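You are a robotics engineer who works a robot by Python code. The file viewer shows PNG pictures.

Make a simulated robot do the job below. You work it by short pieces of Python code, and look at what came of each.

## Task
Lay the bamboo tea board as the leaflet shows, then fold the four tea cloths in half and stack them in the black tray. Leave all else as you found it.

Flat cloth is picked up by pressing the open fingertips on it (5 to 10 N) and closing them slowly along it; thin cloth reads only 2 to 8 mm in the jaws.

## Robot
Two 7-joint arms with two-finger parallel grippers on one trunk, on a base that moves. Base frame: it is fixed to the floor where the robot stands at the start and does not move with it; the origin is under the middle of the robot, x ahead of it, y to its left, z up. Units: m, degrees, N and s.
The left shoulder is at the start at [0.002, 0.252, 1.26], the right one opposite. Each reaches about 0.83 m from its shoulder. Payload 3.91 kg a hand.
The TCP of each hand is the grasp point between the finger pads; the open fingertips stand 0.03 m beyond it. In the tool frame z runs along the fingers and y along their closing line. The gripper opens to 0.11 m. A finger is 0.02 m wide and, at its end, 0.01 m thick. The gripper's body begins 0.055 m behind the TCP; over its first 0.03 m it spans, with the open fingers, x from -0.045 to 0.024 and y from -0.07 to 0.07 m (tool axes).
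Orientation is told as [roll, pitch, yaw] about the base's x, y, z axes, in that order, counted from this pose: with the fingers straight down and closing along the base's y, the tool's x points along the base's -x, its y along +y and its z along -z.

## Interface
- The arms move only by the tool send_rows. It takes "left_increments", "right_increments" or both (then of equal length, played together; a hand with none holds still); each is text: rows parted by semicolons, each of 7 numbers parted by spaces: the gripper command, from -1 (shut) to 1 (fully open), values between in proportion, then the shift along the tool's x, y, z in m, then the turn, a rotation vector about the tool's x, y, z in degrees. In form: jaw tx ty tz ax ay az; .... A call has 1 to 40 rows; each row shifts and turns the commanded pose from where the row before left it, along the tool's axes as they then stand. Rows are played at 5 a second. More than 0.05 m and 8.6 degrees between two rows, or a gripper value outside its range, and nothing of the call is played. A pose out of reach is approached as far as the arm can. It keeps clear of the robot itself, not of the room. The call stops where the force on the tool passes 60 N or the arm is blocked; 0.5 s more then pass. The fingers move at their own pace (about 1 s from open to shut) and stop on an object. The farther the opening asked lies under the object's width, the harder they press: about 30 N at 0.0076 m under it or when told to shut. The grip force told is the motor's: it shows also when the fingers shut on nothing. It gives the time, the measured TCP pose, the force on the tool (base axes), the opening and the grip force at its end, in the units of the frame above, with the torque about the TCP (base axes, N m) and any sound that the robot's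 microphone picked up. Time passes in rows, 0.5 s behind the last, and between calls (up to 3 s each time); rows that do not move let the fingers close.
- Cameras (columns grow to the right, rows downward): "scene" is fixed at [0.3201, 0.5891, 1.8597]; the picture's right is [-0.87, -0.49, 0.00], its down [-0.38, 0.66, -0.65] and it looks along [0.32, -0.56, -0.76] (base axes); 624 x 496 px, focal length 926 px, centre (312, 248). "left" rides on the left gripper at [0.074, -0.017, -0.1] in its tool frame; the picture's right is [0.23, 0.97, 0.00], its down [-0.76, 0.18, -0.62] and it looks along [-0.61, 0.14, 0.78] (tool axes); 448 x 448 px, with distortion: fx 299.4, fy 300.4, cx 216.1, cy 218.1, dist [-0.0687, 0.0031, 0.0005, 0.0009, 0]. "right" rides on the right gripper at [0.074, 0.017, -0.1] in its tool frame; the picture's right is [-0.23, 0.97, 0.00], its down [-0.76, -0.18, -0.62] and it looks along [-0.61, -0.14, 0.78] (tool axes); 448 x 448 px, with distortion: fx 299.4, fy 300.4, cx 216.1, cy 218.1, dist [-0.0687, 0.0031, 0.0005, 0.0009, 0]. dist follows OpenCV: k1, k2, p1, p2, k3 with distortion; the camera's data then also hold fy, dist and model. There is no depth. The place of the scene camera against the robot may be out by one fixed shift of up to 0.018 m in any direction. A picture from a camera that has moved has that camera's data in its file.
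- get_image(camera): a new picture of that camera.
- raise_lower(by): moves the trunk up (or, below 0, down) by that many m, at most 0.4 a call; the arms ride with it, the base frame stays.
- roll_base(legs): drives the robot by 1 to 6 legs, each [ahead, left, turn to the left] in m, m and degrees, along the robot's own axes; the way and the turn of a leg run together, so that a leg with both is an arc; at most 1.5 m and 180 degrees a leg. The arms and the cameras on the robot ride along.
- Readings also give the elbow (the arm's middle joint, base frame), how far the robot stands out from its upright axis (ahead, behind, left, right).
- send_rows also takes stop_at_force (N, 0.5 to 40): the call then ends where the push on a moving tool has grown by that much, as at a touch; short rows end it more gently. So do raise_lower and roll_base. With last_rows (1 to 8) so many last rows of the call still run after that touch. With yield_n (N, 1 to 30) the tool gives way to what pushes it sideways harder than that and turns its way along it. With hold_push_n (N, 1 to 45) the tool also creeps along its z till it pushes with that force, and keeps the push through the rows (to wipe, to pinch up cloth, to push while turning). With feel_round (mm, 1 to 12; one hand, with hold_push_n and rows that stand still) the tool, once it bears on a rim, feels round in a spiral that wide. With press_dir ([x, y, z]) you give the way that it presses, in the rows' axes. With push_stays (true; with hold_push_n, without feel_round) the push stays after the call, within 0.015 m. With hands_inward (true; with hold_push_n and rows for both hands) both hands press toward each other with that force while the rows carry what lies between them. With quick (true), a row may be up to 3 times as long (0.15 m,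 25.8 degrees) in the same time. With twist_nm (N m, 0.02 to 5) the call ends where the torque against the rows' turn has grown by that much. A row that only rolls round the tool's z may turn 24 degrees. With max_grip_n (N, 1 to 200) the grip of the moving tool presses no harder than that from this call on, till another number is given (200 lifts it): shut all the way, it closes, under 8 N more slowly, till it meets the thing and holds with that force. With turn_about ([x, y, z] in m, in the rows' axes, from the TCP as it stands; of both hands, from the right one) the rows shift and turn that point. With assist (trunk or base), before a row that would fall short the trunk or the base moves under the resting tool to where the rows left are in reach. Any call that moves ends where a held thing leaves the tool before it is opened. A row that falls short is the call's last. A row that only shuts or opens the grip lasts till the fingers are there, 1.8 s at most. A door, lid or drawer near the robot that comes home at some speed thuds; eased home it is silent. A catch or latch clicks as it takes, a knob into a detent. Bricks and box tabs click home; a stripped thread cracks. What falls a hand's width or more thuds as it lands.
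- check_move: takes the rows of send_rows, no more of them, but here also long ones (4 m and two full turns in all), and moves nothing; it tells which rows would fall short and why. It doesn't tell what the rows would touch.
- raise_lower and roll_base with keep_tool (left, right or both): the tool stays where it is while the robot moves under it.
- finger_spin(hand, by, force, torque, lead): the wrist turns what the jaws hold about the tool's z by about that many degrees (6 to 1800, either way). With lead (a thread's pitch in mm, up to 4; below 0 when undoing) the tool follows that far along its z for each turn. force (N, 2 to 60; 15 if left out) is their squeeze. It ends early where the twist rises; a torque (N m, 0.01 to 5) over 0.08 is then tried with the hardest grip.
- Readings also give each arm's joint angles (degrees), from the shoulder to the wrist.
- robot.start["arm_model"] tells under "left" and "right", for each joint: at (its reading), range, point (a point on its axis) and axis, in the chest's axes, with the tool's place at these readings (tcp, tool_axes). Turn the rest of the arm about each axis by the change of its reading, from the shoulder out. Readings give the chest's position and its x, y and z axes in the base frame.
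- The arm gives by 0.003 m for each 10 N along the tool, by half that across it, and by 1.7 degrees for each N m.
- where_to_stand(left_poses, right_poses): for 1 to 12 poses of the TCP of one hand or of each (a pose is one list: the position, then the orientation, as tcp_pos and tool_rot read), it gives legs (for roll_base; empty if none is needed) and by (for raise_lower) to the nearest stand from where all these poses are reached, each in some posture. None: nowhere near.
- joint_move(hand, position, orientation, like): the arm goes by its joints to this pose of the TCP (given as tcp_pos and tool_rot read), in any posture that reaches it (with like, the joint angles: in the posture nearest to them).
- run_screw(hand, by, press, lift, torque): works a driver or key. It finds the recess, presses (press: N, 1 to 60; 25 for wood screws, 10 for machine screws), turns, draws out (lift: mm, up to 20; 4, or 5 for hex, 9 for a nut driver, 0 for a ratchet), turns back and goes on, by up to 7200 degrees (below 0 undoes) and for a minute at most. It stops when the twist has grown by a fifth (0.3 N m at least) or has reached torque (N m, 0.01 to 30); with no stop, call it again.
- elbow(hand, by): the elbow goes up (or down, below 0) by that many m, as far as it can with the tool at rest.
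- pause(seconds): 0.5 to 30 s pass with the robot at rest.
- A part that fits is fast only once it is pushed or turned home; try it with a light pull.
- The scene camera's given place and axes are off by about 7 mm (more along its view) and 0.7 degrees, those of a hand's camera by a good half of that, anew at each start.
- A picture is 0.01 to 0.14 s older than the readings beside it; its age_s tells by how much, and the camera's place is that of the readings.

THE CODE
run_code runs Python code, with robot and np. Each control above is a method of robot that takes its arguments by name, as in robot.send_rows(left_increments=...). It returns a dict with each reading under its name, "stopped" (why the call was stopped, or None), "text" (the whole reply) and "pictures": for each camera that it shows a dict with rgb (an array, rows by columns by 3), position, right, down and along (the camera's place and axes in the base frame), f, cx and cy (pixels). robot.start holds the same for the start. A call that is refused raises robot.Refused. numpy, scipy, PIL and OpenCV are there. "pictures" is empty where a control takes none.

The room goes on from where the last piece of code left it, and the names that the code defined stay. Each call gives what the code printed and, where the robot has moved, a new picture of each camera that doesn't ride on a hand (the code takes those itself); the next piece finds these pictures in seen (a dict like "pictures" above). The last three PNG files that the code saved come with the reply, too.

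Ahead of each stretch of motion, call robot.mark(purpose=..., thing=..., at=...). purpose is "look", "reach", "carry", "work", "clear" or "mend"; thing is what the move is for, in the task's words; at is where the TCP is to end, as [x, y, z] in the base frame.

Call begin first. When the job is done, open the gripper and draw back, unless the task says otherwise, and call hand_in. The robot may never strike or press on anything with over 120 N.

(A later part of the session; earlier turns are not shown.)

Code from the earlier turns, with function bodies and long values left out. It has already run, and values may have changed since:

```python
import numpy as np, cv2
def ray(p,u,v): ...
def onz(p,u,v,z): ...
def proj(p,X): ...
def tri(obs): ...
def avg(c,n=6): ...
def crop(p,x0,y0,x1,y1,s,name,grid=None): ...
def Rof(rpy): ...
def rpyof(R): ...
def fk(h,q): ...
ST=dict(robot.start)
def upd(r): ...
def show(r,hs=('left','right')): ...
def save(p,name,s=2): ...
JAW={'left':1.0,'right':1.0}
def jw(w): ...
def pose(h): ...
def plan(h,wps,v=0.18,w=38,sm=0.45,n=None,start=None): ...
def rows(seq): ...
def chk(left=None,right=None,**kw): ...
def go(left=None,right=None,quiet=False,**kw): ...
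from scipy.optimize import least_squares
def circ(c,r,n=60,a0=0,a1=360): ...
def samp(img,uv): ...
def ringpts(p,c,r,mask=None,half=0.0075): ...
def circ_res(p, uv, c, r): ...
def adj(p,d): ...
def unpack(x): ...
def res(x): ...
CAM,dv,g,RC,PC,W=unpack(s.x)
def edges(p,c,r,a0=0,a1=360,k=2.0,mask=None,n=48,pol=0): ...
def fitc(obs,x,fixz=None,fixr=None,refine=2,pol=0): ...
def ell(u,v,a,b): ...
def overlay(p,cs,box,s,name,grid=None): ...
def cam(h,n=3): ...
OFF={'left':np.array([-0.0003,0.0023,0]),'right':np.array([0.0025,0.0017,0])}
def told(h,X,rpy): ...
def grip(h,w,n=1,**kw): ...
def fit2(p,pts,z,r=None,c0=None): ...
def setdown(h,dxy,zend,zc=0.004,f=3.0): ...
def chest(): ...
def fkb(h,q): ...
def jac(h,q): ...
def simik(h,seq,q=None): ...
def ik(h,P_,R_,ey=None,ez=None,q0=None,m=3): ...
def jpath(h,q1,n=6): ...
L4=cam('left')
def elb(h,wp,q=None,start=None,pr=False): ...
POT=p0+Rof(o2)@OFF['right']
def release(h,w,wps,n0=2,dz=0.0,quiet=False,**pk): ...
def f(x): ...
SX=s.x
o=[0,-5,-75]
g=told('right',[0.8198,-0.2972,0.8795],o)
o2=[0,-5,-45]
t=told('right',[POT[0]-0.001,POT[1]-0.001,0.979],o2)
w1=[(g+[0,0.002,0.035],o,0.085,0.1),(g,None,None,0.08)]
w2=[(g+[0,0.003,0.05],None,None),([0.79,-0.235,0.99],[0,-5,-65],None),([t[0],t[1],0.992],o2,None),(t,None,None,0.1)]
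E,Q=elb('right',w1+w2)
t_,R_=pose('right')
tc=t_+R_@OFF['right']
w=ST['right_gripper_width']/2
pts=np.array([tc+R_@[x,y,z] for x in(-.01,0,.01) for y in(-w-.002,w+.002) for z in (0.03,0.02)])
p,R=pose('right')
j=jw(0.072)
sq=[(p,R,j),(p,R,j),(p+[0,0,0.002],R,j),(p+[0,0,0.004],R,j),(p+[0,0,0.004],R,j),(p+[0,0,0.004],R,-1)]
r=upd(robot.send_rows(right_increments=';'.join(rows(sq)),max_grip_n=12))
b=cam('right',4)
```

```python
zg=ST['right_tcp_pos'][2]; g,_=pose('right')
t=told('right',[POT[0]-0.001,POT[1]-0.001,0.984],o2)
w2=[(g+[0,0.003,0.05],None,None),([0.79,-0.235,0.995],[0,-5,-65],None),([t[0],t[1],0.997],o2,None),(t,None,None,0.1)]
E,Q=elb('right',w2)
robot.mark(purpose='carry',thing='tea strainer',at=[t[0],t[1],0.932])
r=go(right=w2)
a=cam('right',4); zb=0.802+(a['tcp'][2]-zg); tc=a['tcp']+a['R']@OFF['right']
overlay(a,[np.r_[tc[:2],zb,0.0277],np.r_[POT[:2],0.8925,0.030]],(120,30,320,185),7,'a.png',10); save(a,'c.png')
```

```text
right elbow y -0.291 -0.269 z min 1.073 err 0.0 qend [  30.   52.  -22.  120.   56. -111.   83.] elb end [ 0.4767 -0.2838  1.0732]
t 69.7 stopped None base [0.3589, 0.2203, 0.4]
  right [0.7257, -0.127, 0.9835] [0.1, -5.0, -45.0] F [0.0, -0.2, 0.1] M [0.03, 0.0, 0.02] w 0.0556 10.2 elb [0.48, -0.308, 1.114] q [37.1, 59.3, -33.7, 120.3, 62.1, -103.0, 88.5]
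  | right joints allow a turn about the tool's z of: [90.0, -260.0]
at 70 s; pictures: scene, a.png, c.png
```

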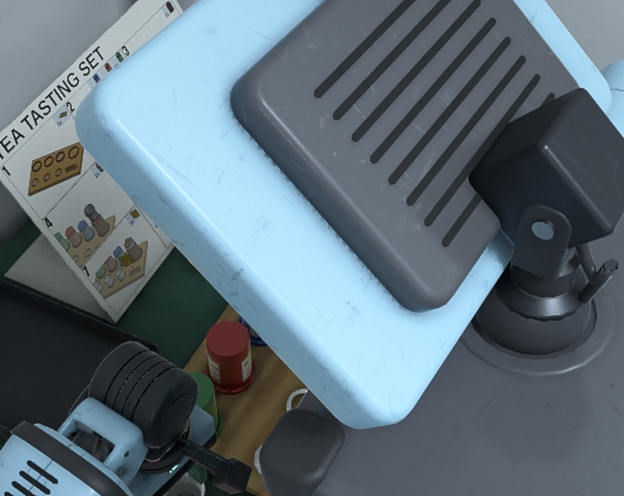

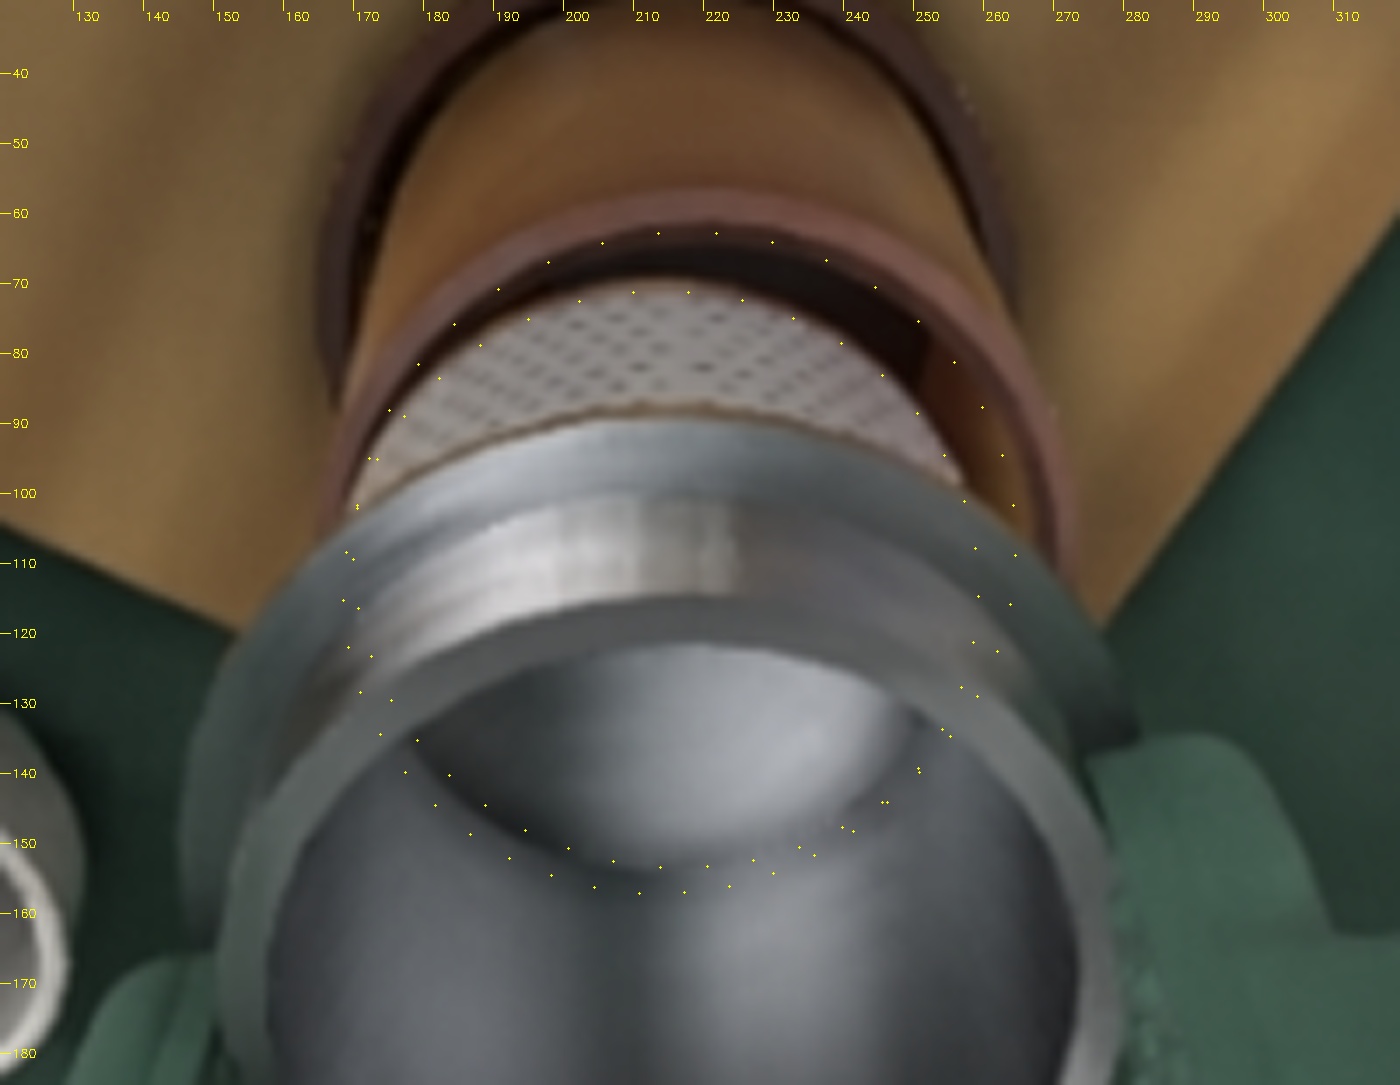

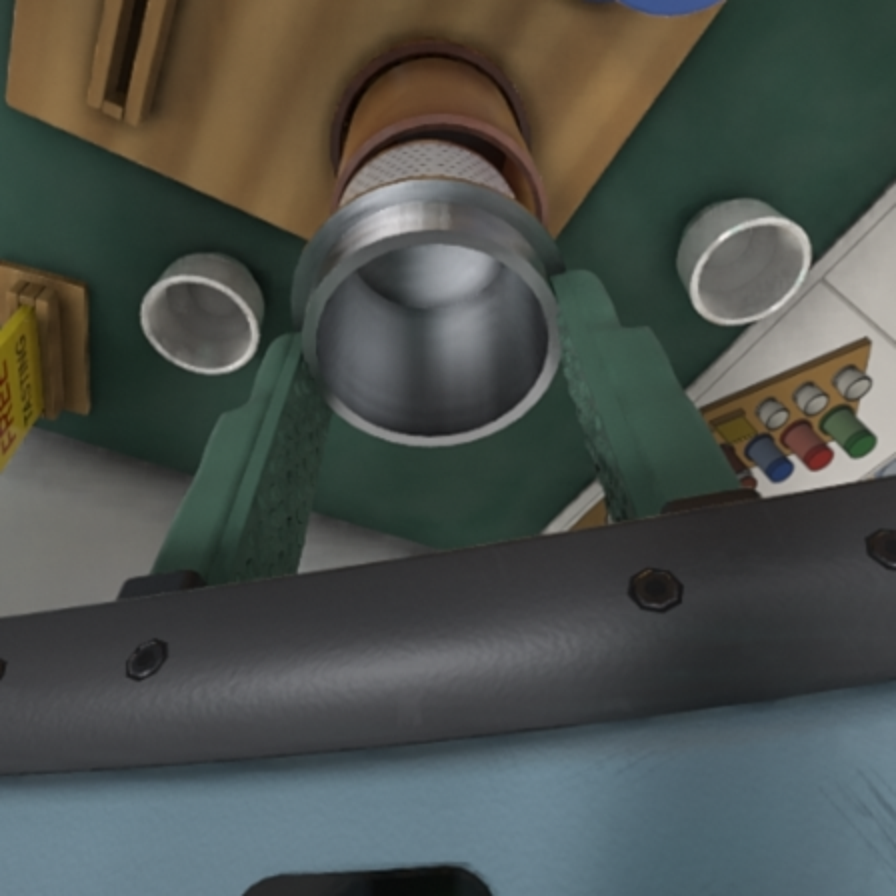

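```python
out=[(165,103),(170,85),(180,71),(198,60),(219,56),(240,60),(258,72),(269,88),(273,104)]
tb=[(172,94),(180,83),(195,73.3),(213,69.5),(230,72),(245,81.5),(253,91)]
print(fit2(a,out,0.8925),fit2(a,out,0.8925,0.0345),fit2(a,tb,zb),fit2(a,tb,zb,0.0277))
d=fit2(a,out,0.8925,0.0345)[0][:2]-fit2(a,tb,zb,0.0277)[0][:2]; print(d)
if np.linalg.norm(d)<0.006:
    p,R=pose('right'); q=p+[d[0],d[1],-0.004]
    seq=[(p,R,-1),(p+[d[0]*.7,d[1]*.7,-0.0015],R,-1),(q,R,-1)]+[(np.r_[q[:2],z],R,-1) for z in list(np.linspace(q[2],0.938,10)[1:])+list(np.linspace(0.935,0.923,5))]
    r=upd(robot.send_rows(right_increments=';'.join(rows(seq)),stop_at_force=3)); show(r,('right',))
    a=cam('right',4); save(a,'c.png'); print(a['tcp'][2]-zg)
```

```text
(array([ 0.7284, -0.1235,  0.0345]), 0.16) (array([ 0.7284, -0.1235,  0.0345]), 0.16) (array([ 0.7245, -0.1237,  0.028 ]), 0.08) (array([ 0.7243, -0.1234,  0.0277]), 0.11)
[ 0.0041 -0.0001]
t 73.3 stopped stopped in row 15 (right hand): the force on the tool changed by as much as was asked; the commanded pose now lies on the row's line, as far along as the tool got base [0.3589, 0.2203, 0.4]
  right [0.7303, -0.1272, 0.9318] [0.2, -5.1, -45.0] F [-0.1, -0.2, -0.2] M [0.03, -0.01, 0.01] w 0.0556 10.4 elb [0.473, -0.301, 1.097] q [33.0, 57.3, -36.5, 115.9, 56.2, -96.8, 86.3]
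  | right joints allow a turn about the tool's z of: [100.0, -260.0]
  | stopped in row 15 (right hand): the force on the tool changed by as much as was asked; the commanded pose now lies on the row's line, as far along as the tool got
0.04789999999999994
at 73 s; pictures: scene, c.png
```

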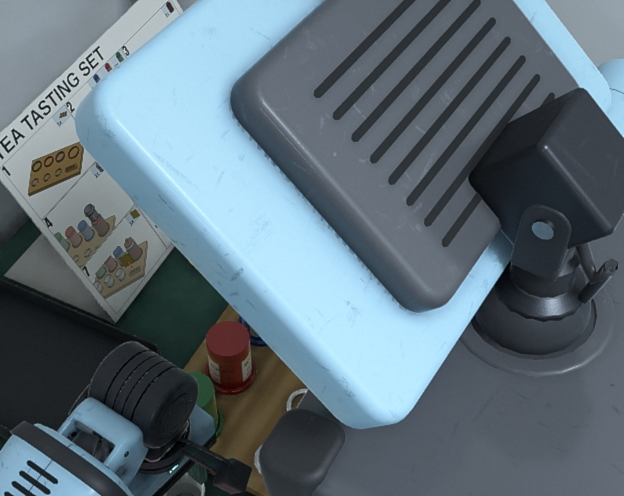

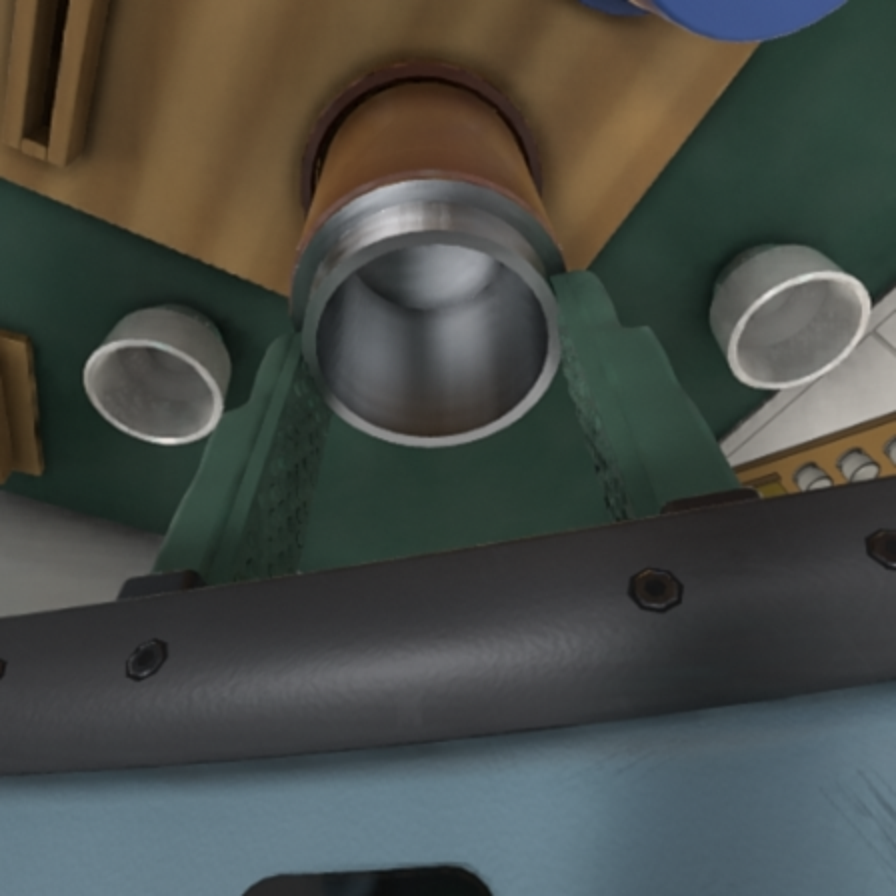

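```python
STR=a['tcp']+a['R']@OFF['right']; zS=0.8617+(a['tcp'][2]-zg)-0.0008; print(STR,zS)
print(tri([(W['S0'],128.3,468.3),(W['L2'],178.5,256),(L4,161.8,205.7)]))
print(fitc([(L4,[(193,197),(165,171.5),(165,218.5),(186,180),(185,211),(146,208)]),(W['L2'],[(154.8,242),(204.3,246),(180,262),(165,228)]),(W['S0'],[(104.7,477),(156,473.5),(132,452.5)])],[.754,.245,.81,.031],refine=0))
p0,_=pose('right'); o=[0,-5,35]
wp=[(p0+[0,0,0.04],None,None),([0.745,0.03,0.99],[0,-5,-5],0.05),([0.748,0.24,0.95],o,0.045),([0.754,0.2455,0.845],o,0.045)]
E,Q=elb('right',wp); print(chk(right=wp))
Lw=[([0.62,0.47,1.03],[0,-10,0],None)]; elb('left',Lw); print(chk(left=Lw))
crop(L4,120,150,220,240,9,'a.png',10)
```

```text
[ 0.7297 -0.1242  0.9316] 0.9087999999999999
(array([0.7534, 0.2465, 0.8288]), [0.00044606062304926503, 0.0006307133426062063, 0.0010713422981173594])
(array([0.7542, 0.246 , 0.8079, 0.0316]), 0.94)
right elbow y -0.302 -0.045 z min 1.04 err 0.0 qend [ 54.   8. -74.  84.  44. -89.  35.] elb end [ 0.6134 -0.0453  1.04  ]
['every row is in reach']
left elbow y 0.605 0.761 z min 1.128 err 0.0252 qend [ 102.   64. -108.  144.   71.  -79.   81.] elb end [0.5276 0.7614 1.268 ]
['left hand would fall short: row 6, 7, 8 (row 6: joint 4 at its end (1 is at the shoulder); short by 0.025 m and 2.0 degrees; the last pose is in reach with the trunk moved by -0.25 m; with assist the robot looks for a place from which the rows are in reach)']
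at 73 s; pictures: scene, a.png
```

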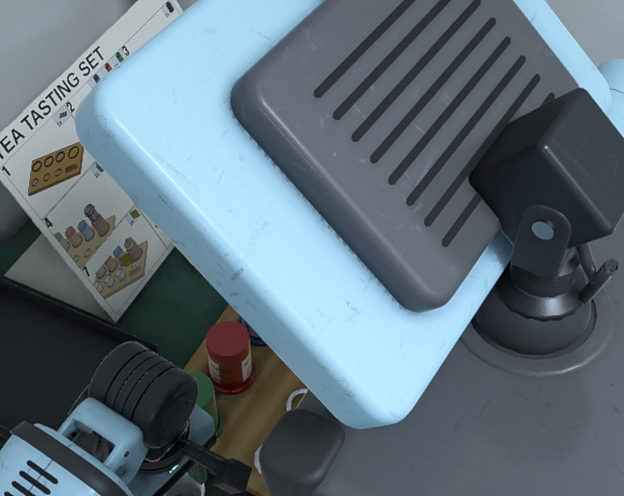

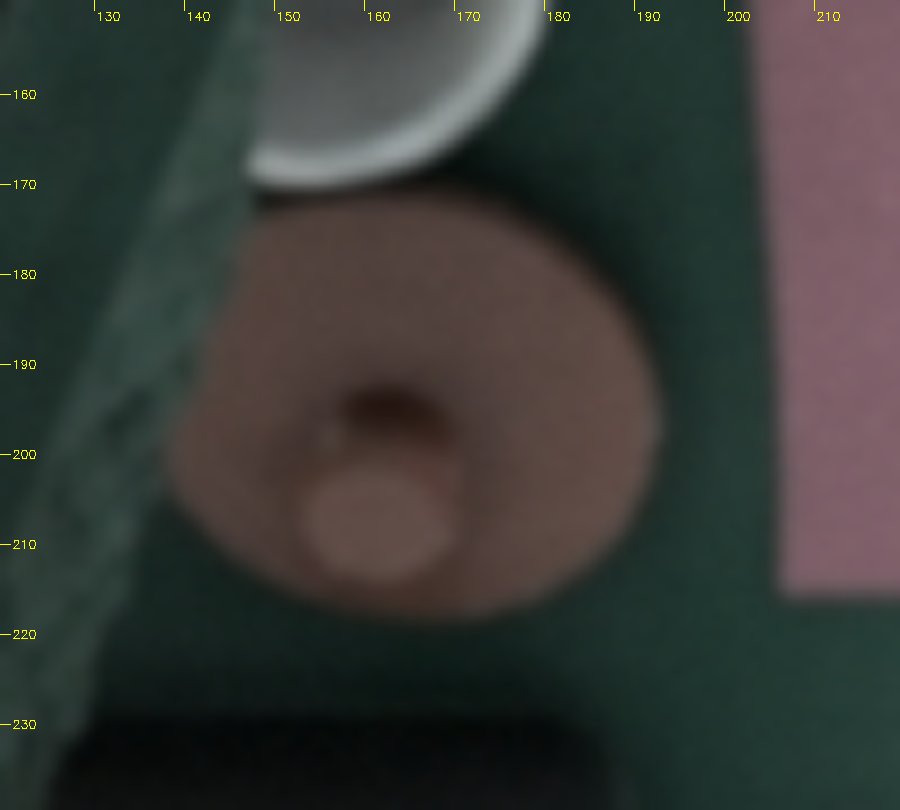

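```python
Lw=[([0.72,0.51,1.03],[0,-5,5],None)]; elb('left',Lw); print(chk(left=Lw))
wp=[(p0+[0,0,0.001],None,0.075,0.004),(p0+[0,0,0.04],None,0.075),([0.745,0.03,0.99],[0,-5,-5],0.06),([0.748,0.235,0.975],o,0.045),([0.751,0.243,0.92],o,0.045)]
robot.mark(purpose='reach',thing='teapot lid',at=[0.754,0.246,0.849])
JAW['right']=jw(0.075)
sr=plan('right',wp[1:]); sr=[sr[0]]*2+sr; n=len(sr)-1
sl=plan('left',Lw); sl=sl+[sl[-1]]*(n+1-len(sl))
r=upd(robot.send_rows(left_increments=';'.join(rows(sl)),right_increments=';'.join(rows(sr)))); show(r); JAW['right']=sr[-1][2]
R8=cam('right',4); L5=cam('left',4)
overlay(R8,[np.r_[0.754,0.246,0.811,0.0315],np.r_[0.754,0.246,0.831,0.009]],(120,40,320,200),7,'a.png',10); save(L5,'l.png'); save(R8,'r.png')
```

```text
left elbow y 0.605 0.758 z min 1.128 err 0.0 qend [ 74.  63. -71. 125.  76. -92.  64.] elb end [0.5227 0.758  1.1999]
['every row is in reach']
t 77.9 stopped None base [0.3589, 0.2203, 0.4]
  left [0.7205, 0.5102, 1.0301] [0.2, -4.9, 4.9] F [0.1, 0.0, -0.2] M [-0.01, 0.0, 0.0] w 0.0751 0.0 elb [0.5231, 0.7569, 1.1969] q [72.7, 62.7, -69.7, 125.0, 75.8, -93.0, 64.1]
  right [0.7503, 0.2426, 0.9202] [-0.2, -4.9, 35.4] F [-0.2, 0.1, 0.3] M [0.01, -0.03, 0.0] w 0.0449 0.0 elb [0.6511, -0.0619, 1.093] q [65.6, 10.8, -78.8, 93.6, 56.0, -92.5, 43.0]
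  | left joints allow a turn about the tool's z of: [230.0, -110.0]
  | right joints allow a turn about the tool's z of: [160.0, -220.0]
at 78 s; pictures: scene, a.png, l.png, r.png
```

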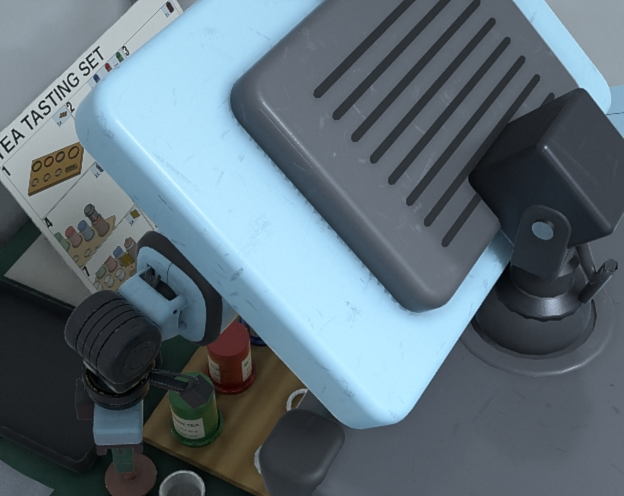

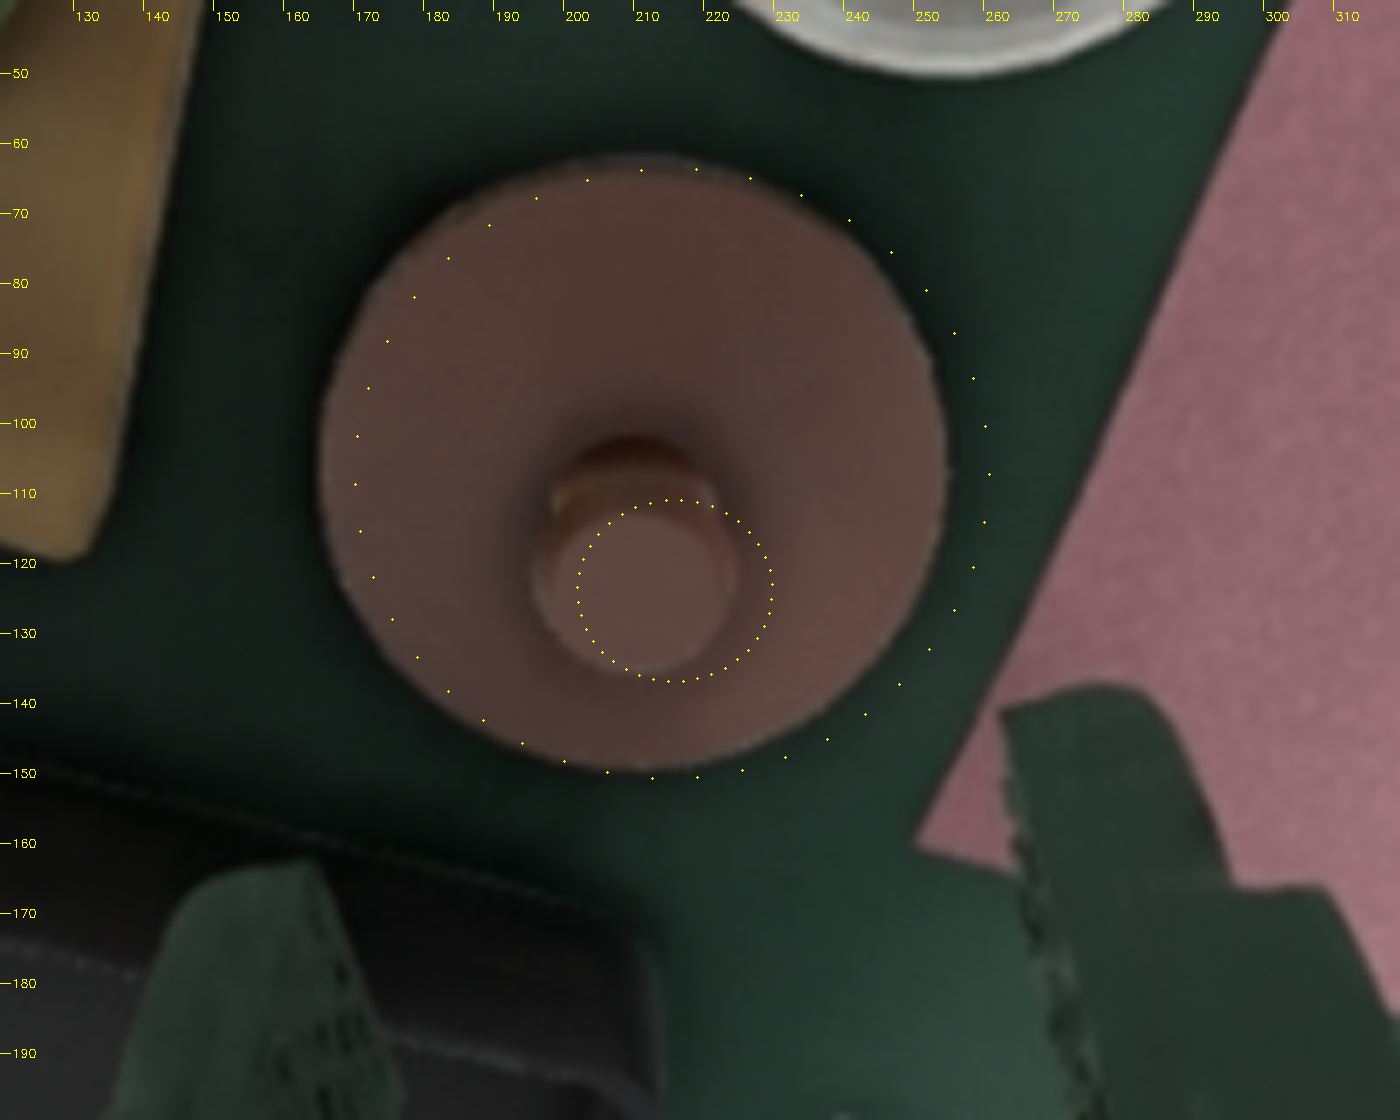

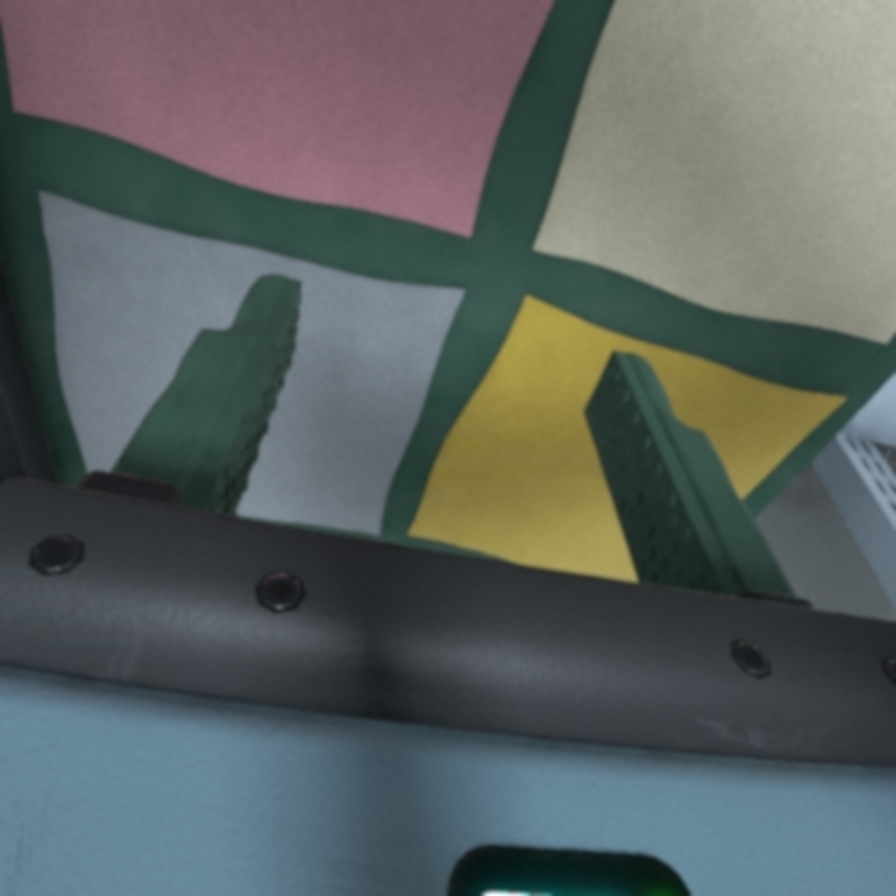

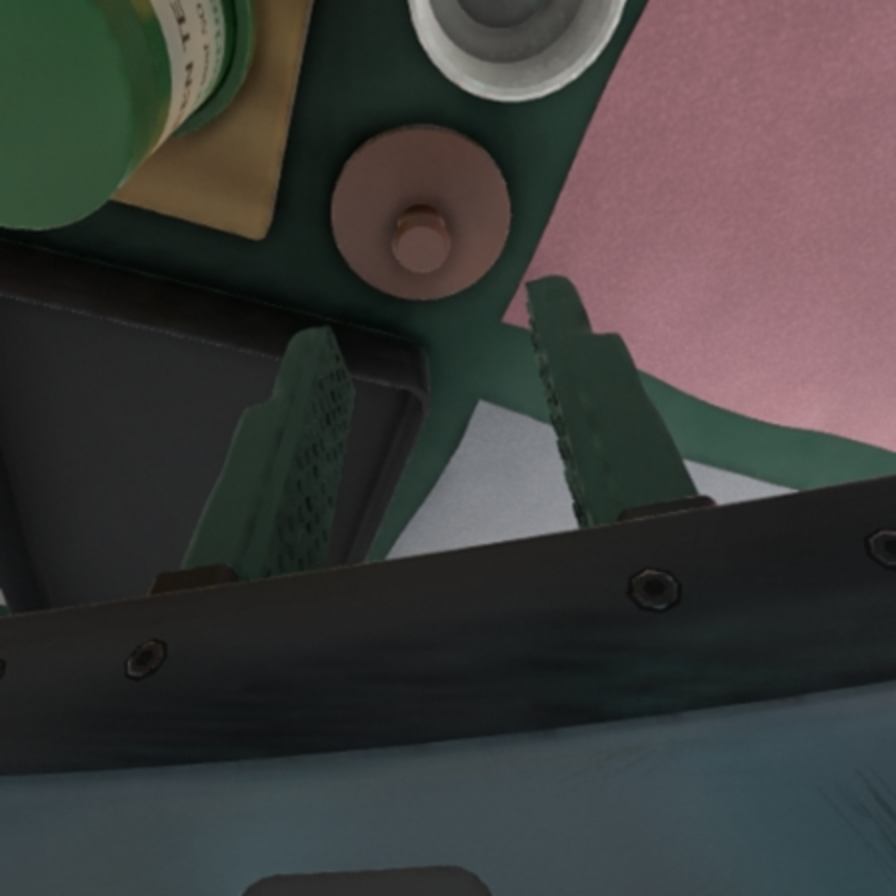

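```python
lidp=[(165,105),(255,105),(210,149.5),(178,136),(243,136),(172,81),(248,82),(210,63.5)]
c=fit2(R8,lidp,0.811)[0]; print(c, fit2(R8,[(199,125),(223,123),(211,113),(211,135.5)],0.831))
o=[0,-5,35]; g=told('right',[c[0],c[1],0.8485],o); o2=[0,-5,-20]
t=told('right',[STR[0],STR[1],0.8485+(zS-0.802)+0.008],o2); print(t)
w1=[(g+[0,0,0.03],o,0.04,0.1),(g,None,None,0.08)]
w2=[(g+[0,0,0.125],None,None),([0.735,0.03,0.985],[0,-5,5],None),([t[0],t[1],0.985],o2,None),(t,None,None,0.1)]
E,Q=elb('right',w1+w2); print(chk(right=w1+w2))
robot.mark(purpose='reach',thing='teapot lid',at=g.tolist())
r=go(right=w1); r=grip('right',0,max_grip_n=12)
b=cam('right'); save(b,'b.png')
```

```text
[0.7546 0.2421 0.0313] (array([0.7553, 0.2431, 0.0078]), 0.01)
[ 0.7315 -0.1267  0.9635]
right elbow y -0.327 -0.057 z min 1.073 err 0.0 qend [ 53.  67. -58. 118.  67. -87.  67.] elb end [ 0.4862 -0.3268  1.1658]
['every row is in reach']
t 79.6 stopped None base [0.3589, 0.2203, 0.4]
  right [0.7578, 0.2422, 0.8484] [0.2, -4.9, 34.9] F [-0.4, 0.1, 0.3] M [0.0, -0.05, -0.01] w 0.0418 0.1 elb [0.6363, -0.054, 1.069] q [61.1, 9.5, -82.6, 84.3, 52.0, -83.4, 39.1]
  | right joints allow a turn about the tool's z of: [160.0, -220.0]
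t 81.8 stopped None base [0.3589, 0.2203, 0.4]
  right [0.7577, 0.2423, 0.8484] [0.1, -4.9, 34.9] F [-0.4, -1.9, 3.0] M [-0.05, -0.05, 0.0] w 0.0179 10.4 elb [0.6363, -0.054, 1.069] q [61.1, 9.4, -82.6, 84.3, 52.0, -83.4, 39.2]
  | right joints allow a turn about the tool's z of: [160.0, -220.0]
at 82 s; pictures: scene, b.png
```

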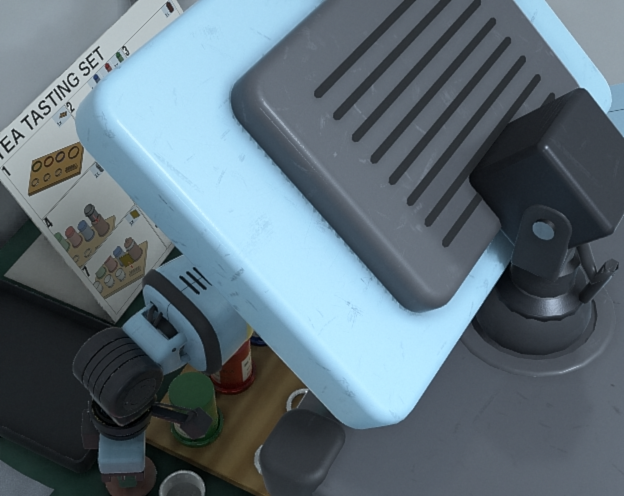

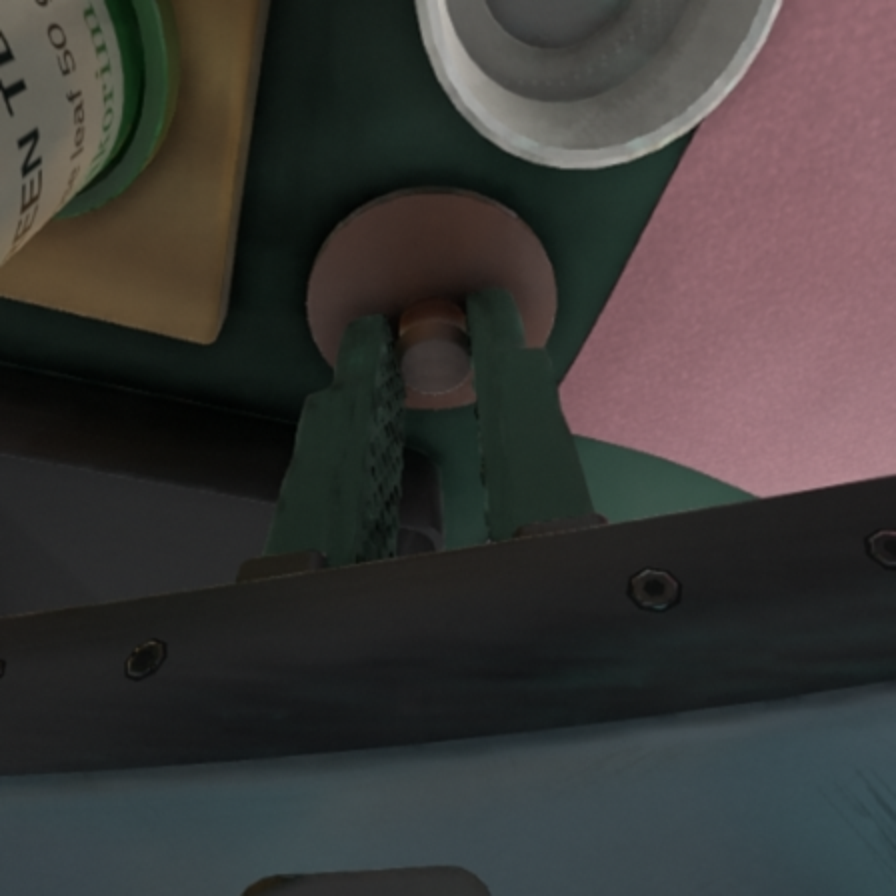

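```python
zg=ST['right_tcp_pos'][2]; g,_=pose('right')
robot.mark(purpose='carry',thing='teapot lid',at=[t[0],t[1],0.95])
r=go(right=[(g+[0,0,0.06],None,None),(g+[0,-0.02,0.13],None,None)])
tt=t.copy(); tt[2]=0.966
q1,e1,err=ik('right',tt,Rof(o2),ey=-0.275); print(q1,e1,err); jpath('right',q1,8)
q0=np.array(ST['right_joint angles']); zs=[fkb('right',q0+(q1-q0)*u)[0][2] for u in np.linspace(0,1,17)]; print(min(zs))
if min(zs)>0.962 and err<0.5:
    r=upd(robot.joint_move(hand='right',position=tt.tolist(),orientation=o2,like=q1.round(1).tolist())); show(r,('right',))
    a=cam('right',4); dz=a['tcp'][2]-zg; tc=a['tcp']+a['R']@OFF['right']
    overlay(a,[np.r_[tc[:2],0.811+dz,0.0313],np.r_[STR[:2],zS,0.030],np.r_[STR[:2],zS-0.0144,0.0345]],(120,40,320,195),7,'a.png',10); save(a,'c.png')
```

```text
t 83.5 stopped None base [0.3589, 0.2203, 0.4]
  right [0.756, 0.2221, 0.978] [0.2, -4.9, 34.8] F [0.1, -0.5, -0.5] M [0.08, 0.0, -0.02] w 0.0179 9.9 elb [0.661, -0.082, 1.1202] q [70.0, 14.1, -74.9, 99.1, 62.0, -97.6, 44.1]
  | right joints allow a turn about the tool's z of: [140.0, -220.0]
[  26.3109   49.0363  -19.2683  118.4328   52.8215 -108.7108   55.1445] [ 0.4668 -0.275   1.0578] 0.00018859743649746516
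   [0.7561 0.2219 0.9779] [ 0. -5. 35.] elb [ 0.6611 -0.0816  1.1198] wr [0.7432 0.2121 1.1672]
   [0.7618 0.1869 0.974 ] [ 4. -5. 27.] elb [ 0.6411 -0.1116  1.0949] wr [0.7549 0.1671 1.1629]
   [0.7666 0.1444 0.9685] [ 7. -4. 19.] elb [ 0.6168 -0.1413  1.0744] wr [0.7623 0.1182 1.1567]
   [0.7685 0.0956 0.9624] [ 8. -3. 10.] elb [ 0.5892 -0.1706  1.0589] wr [0.764  0.0669 1.1502]
   [0.7662 0.042  0.9573] [ 8. -2.  2.] elb [ 0.5592 -0.1989  1.0493] wr [0.7596 0.0153 1.1453]
   [ 0.7589 -0.0144  0.955 ] [ 6. -2. -6.] elb [ 0.5279 -0.226   1.0458] wr [ 0.7494 -0.0346  1.1437]
   [ 0.7471 -0.0714  0.9574] [  4.  -3. -13.] elb [ 0.4967 -0.2515  1.0487] wr [ 0.7343 -0.0806  1.1468]
   [ 0.7315 -0.1267  0.966 ] [ -0.  -5. -20.] elb [ 0.4668 -0.275   1.0578] wr [ 0.7159 -0.121   1.1553]
0.9551417859191969
at 83 s; pictures: scene
```

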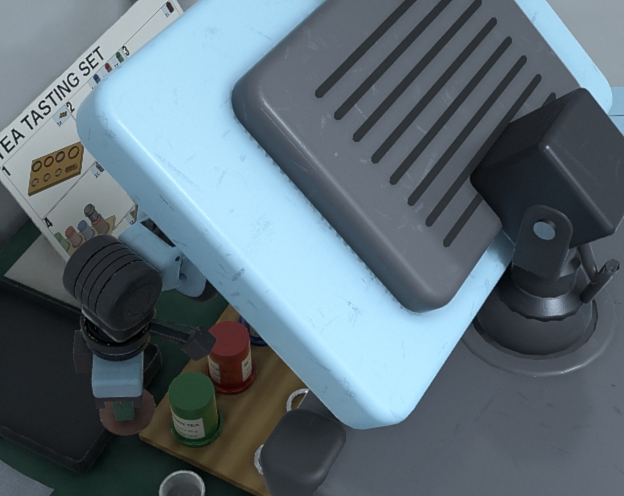

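```python
tt[2]=0.982
q1,e1,err=ik('right',tt,Rof(o2),ey=-0.282); print(q1,e1,err)
zs=[fkb('right',q0+(q1-q0)*u)[0][2] for u in np.linspace(0,1,9)]; print(np.array(zs))
if min(zs)>0.963 and err<0.5:
    r=upd(robot.joint_move(hand='right',position=tt.tolist(),orientation=o2,like=q1.round(1).tolist())); show(r,('right',))
    a=cam('right',4); dz=a['tcp'][2]-zg; tc=a['tcp']+a['R']@OFF['right']
    overlay(a,[np.r_[tc[:2],0.811+dz,0.0313],np.r_[STR[:2],zS,0.030],np.r_[STR[:2],zS-0.0144,0.0345]],(120,40,320,195),7,'a.png',10); save(a,'c.png')
```

```text
[  28.9375   50.963   -20.5608  119.3449   55.8807 -109.3605   57.0512] [ 0.4729 -0.282   1.0699] 0.0001917231075178347
[0.9779 0.9758 0.9728 0.9693 0.9664 0.9651 0.9666 0.972  0.982 ]
t 86.7 stopped None base [0.3589, 0.2203, 0.4]
  right [0.7316, -0.1262, 0.9833] [-0.1, -5.1, -19.9] F [0.2, 0.2, -0.6] M [-0.02, 0.02, 0.01] w 0.0179 10.4 elb [0.4739, -0.282, 1.0701] q [29.3, 51.1, -20.8, 119.6, 56.0, -109.5, 57.3]
at 87 s; pictures: scene, a.png, c.png
```

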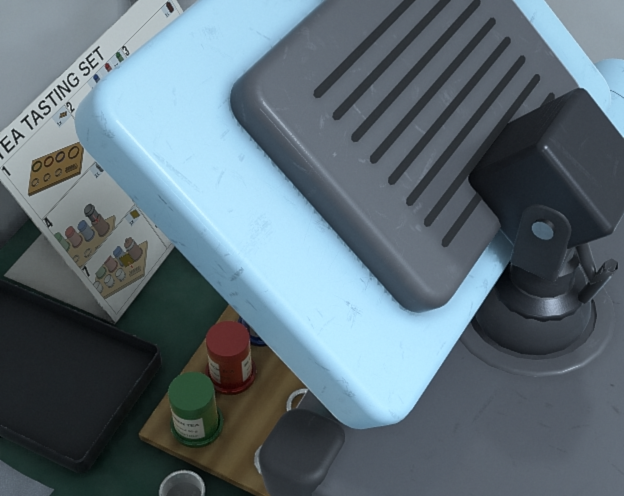

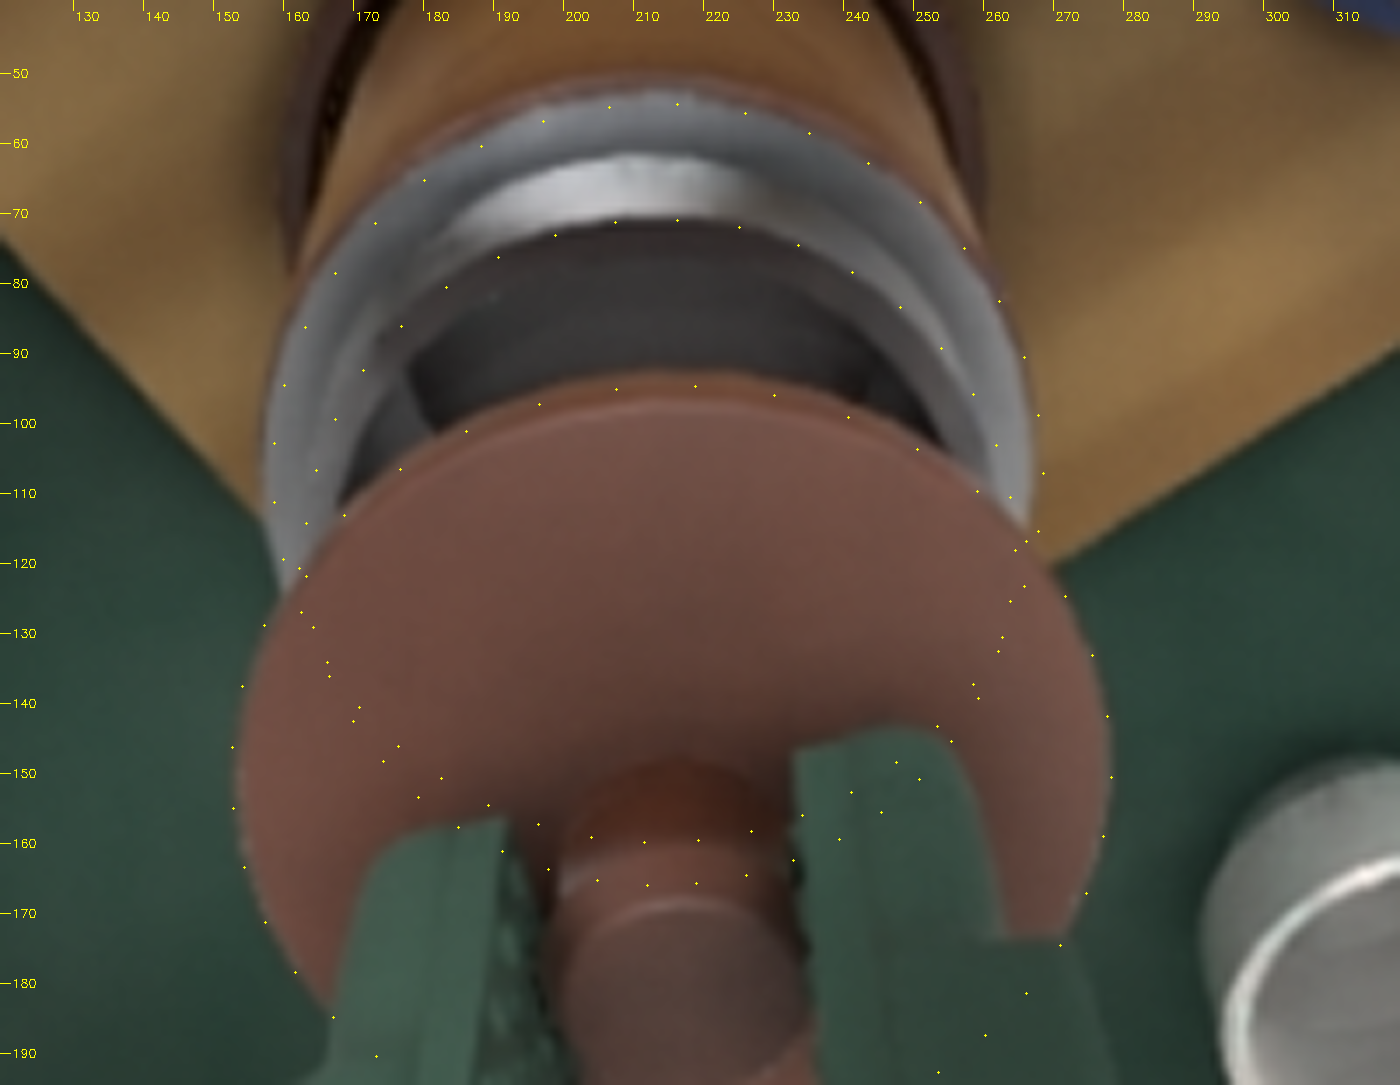

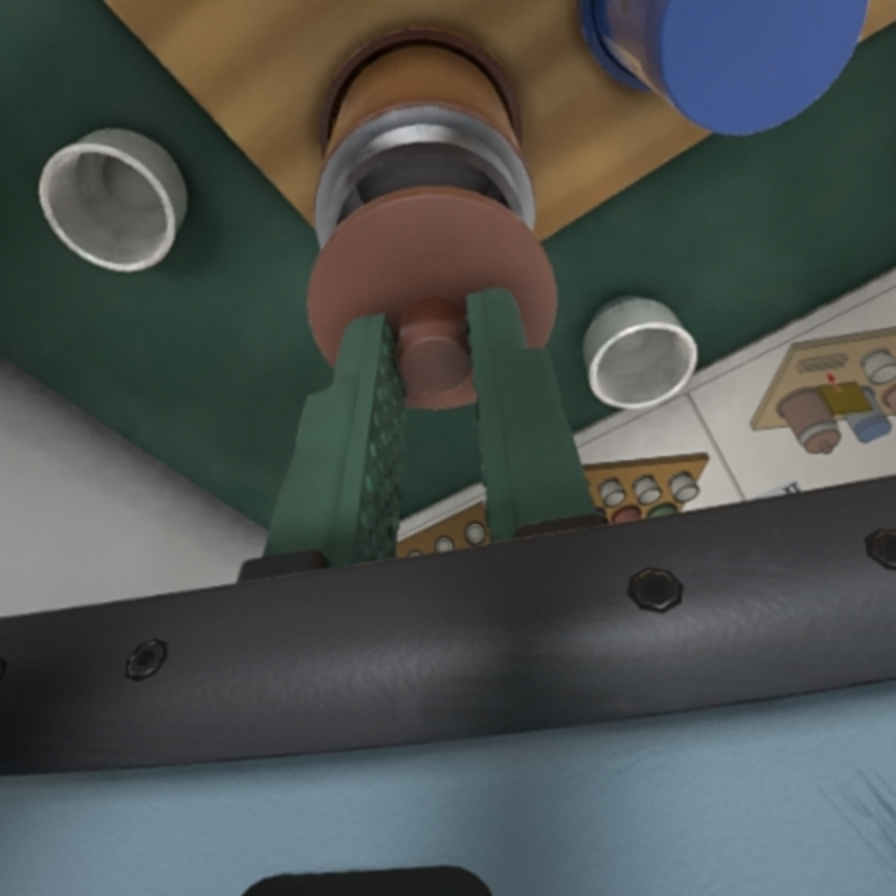

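```python
ld=[(153.2,150),(278.5,147),(217,96.5),(185,104),(250,103.5),(165,121),(268,121),(160,172),(274,167)]
col=[(213,70.3),(190,76),(175,88),(236,75),(253,89),(261,106),(164,108)]
flg=[(213,52.5),(157,103),(267,105),(185,60),(243,61.5),(165,80),(260,80)]
c1=fit2(a,ld,0.811+dz)[0]; c2=fit2(a,col,zS)[0]; c3=fit2(a,flg,zS-0.0144)[0]; print(c1,c2,c3)
d=(c2[:2]+c3[:2])/2-c1[:2]; print(d)
p,R=pose('right'); q=p+[d[0],d[1],-0.005]
seq=[(p,R,-1),(q,R,-1)]+[(np.r_[q[:2],z],R,-1) for z in list(np.linspace(q[2],0.959,5)[1:])+list(np.linspace(0.9565,0.9415,7))]
if np.linalg.norm(d)<0.004:
    r=upd(robot.send_rows(right_increments=';'.join(rows(seq)),stop_at_force=3)); show(r,('right',))
    a=cam('right',4); crop(a,120,40,320,220,6,'a.png',10); print(a['tcp'][2]-zg-(zS-0.802))
```

```text
[ 0.7301 -0.1235  0.0308] [ 0.7286 -0.124   0.0292] [ 0.7284 -0.1244  0.0343]
[-0.0016 -0.0007]
t 89.1 stopped stopped in row 9 (right hand): the force on the tool changed by as much as was asked; the commanded pose now lies on the row's line, as far along as the tool got base [0.3589, 0.2203, 0.4]
  right [0.7308, -0.1268, 0.9546] [-0.1, -5.1, -19.9] F [-0.5, 0.0, -0.3] M [0.0, -0.07, 0.02] w 0.0179 10.6 elb [0.468, -0.2958, 1.0862] q [29.9, 55.4, -28.4, 118.0, 56.7, -101.0, 59.3]
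  | right joints allow a turn about the tool's z of: [120.0, -240.0]
  | stopped in row 9 (right hand): the force on the tool changed by as much as was asked; the commanded pose now lies on the row's line, as far along as the tool got
-0.0005999999999999339
at 89 s; pictures: scene, a.png
```

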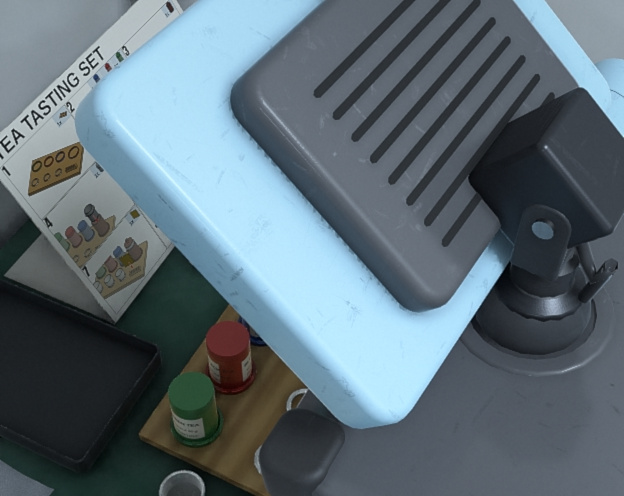

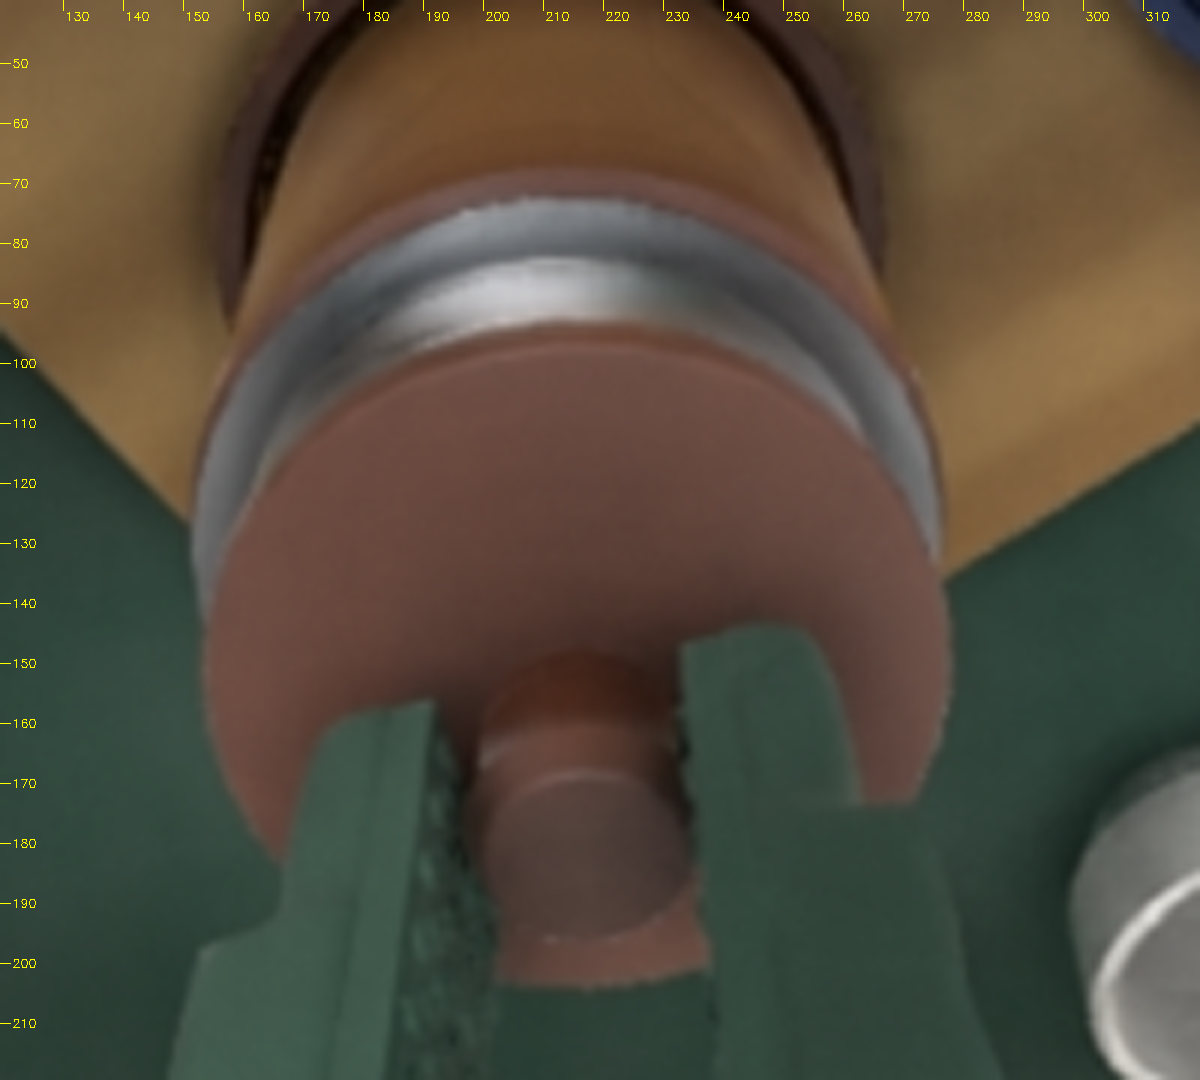

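```python
a_now=a
hov=adj(dict(a_now),np.zeros(6)); 
# hover camera = same orientation, shifted
hov['position']=a_now['position']+(np.array([0.7316,-0.1262,0.9833])-a_now['tcp'])
flg2=[(151.3,130),(276.8,128),(213,72.3),(185,79),(243,80),(163,97),(265,99),(155,112),(273,113)]
s_=fitc([(hov,flg),(a_now,flg2)],[.7285,-.124,.894,.0343],refine=0); print('flange',s_)
F=s_[0]
f=lambda x:circ_res(hov,np.array(col,float),np.r_[F[:2],x[0]],x[1])
print('collar',least_squares(f,[.908,.0295],x_scale=.01).x)
ld2=ld+[(217,204),(236,201.5),(203,203.5)]
lidR8=lidp
def f(x): return np.r_[circ_res(R8,np.array(lidR8,float),np.r_[x[:2],x[2]],x[3]),circ_res(b,np.array(ld2,float),np.r_[x[4:6],x[2]],x[3])]
s=least_squares(f,[.7546,.242,.811,.031,.7546,.242],x_scale=.01); print('lid at pick',s.x,np.std(s.fun))
print('lid now',fitc([(a_now,ld2)],[.7285,-.124,.915,.031],fixr=s.x[3],refine=0))
print('lid lower edge',fitc([(a_now,[(217,92.7),(190,98),(245,98),(175,106.5),(258,106)])],[.7285,-.124,.91,.031],fixr=s.x[3],refine=0))
print('table by cloth corner',tri([(R8,250,160.5),(b,279.5,192)]))
```

```text
flange (array([ 0.7194, -0.1186,  0.9175,  0.0296]), 0.62)
collar [0.9305 0.0254]
lid at pick [0.7565 0.2429 0.8064 0.032  0.7572 0.2442] 0.5524401905933438
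lid now (array([ 0.7319, -0.1255,  0.9125,  0.032 ]), 0.56)
lid lower edge (array([ 0.7299, -0.1241,  0.9145,  0.032 ]), 0.12)
table by cloth corner (array([0.7926, 0.3018, 0.776 ]), [0.007501000338143417, 0.007501000338143493])
at 89 s; pictures: none, as the robot has not moved
```

```python
for rr in (0.034,0.0345): print(rr,fitc([(a_now,flg2)],[.7285,-.124,.894,rr],fixr=rr,refine=0),fitc([(hov,flg)],[.7285,-.124,.894,rr],fixr=rr,refine=0))
for rr in (0.031,0.0316): print(rr,fitc([(a_now,ld2)],[.7285,-.124,.915,rr],fixr=rr,refine=0))
r=robot.pause(seconds=0.5) if False else None
```

```text
0.034 (array([ 0.7284, -0.1247,  0.8972,  0.034 ]), 0.49) (array([ 0.7278, -0.1238,  0.8955,  0.034 ]), 0.31)
0.0345 (array([ 0.7294, -0.1253,  0.895 ,  0.0345]), 0.49) (array([ 0.7288, -0.1245,  0.8929,  0.0345]), 0.31)
0.031 (array([ 0.7297, -0.1241,  0.9167,  0.031 ]), 0.56)
0.0316 (array([ 0.731 , -0.125 ,  0.9142,  0.0316]), 0.56)
at 89 s; pictures: none, as the robot has not moved
```

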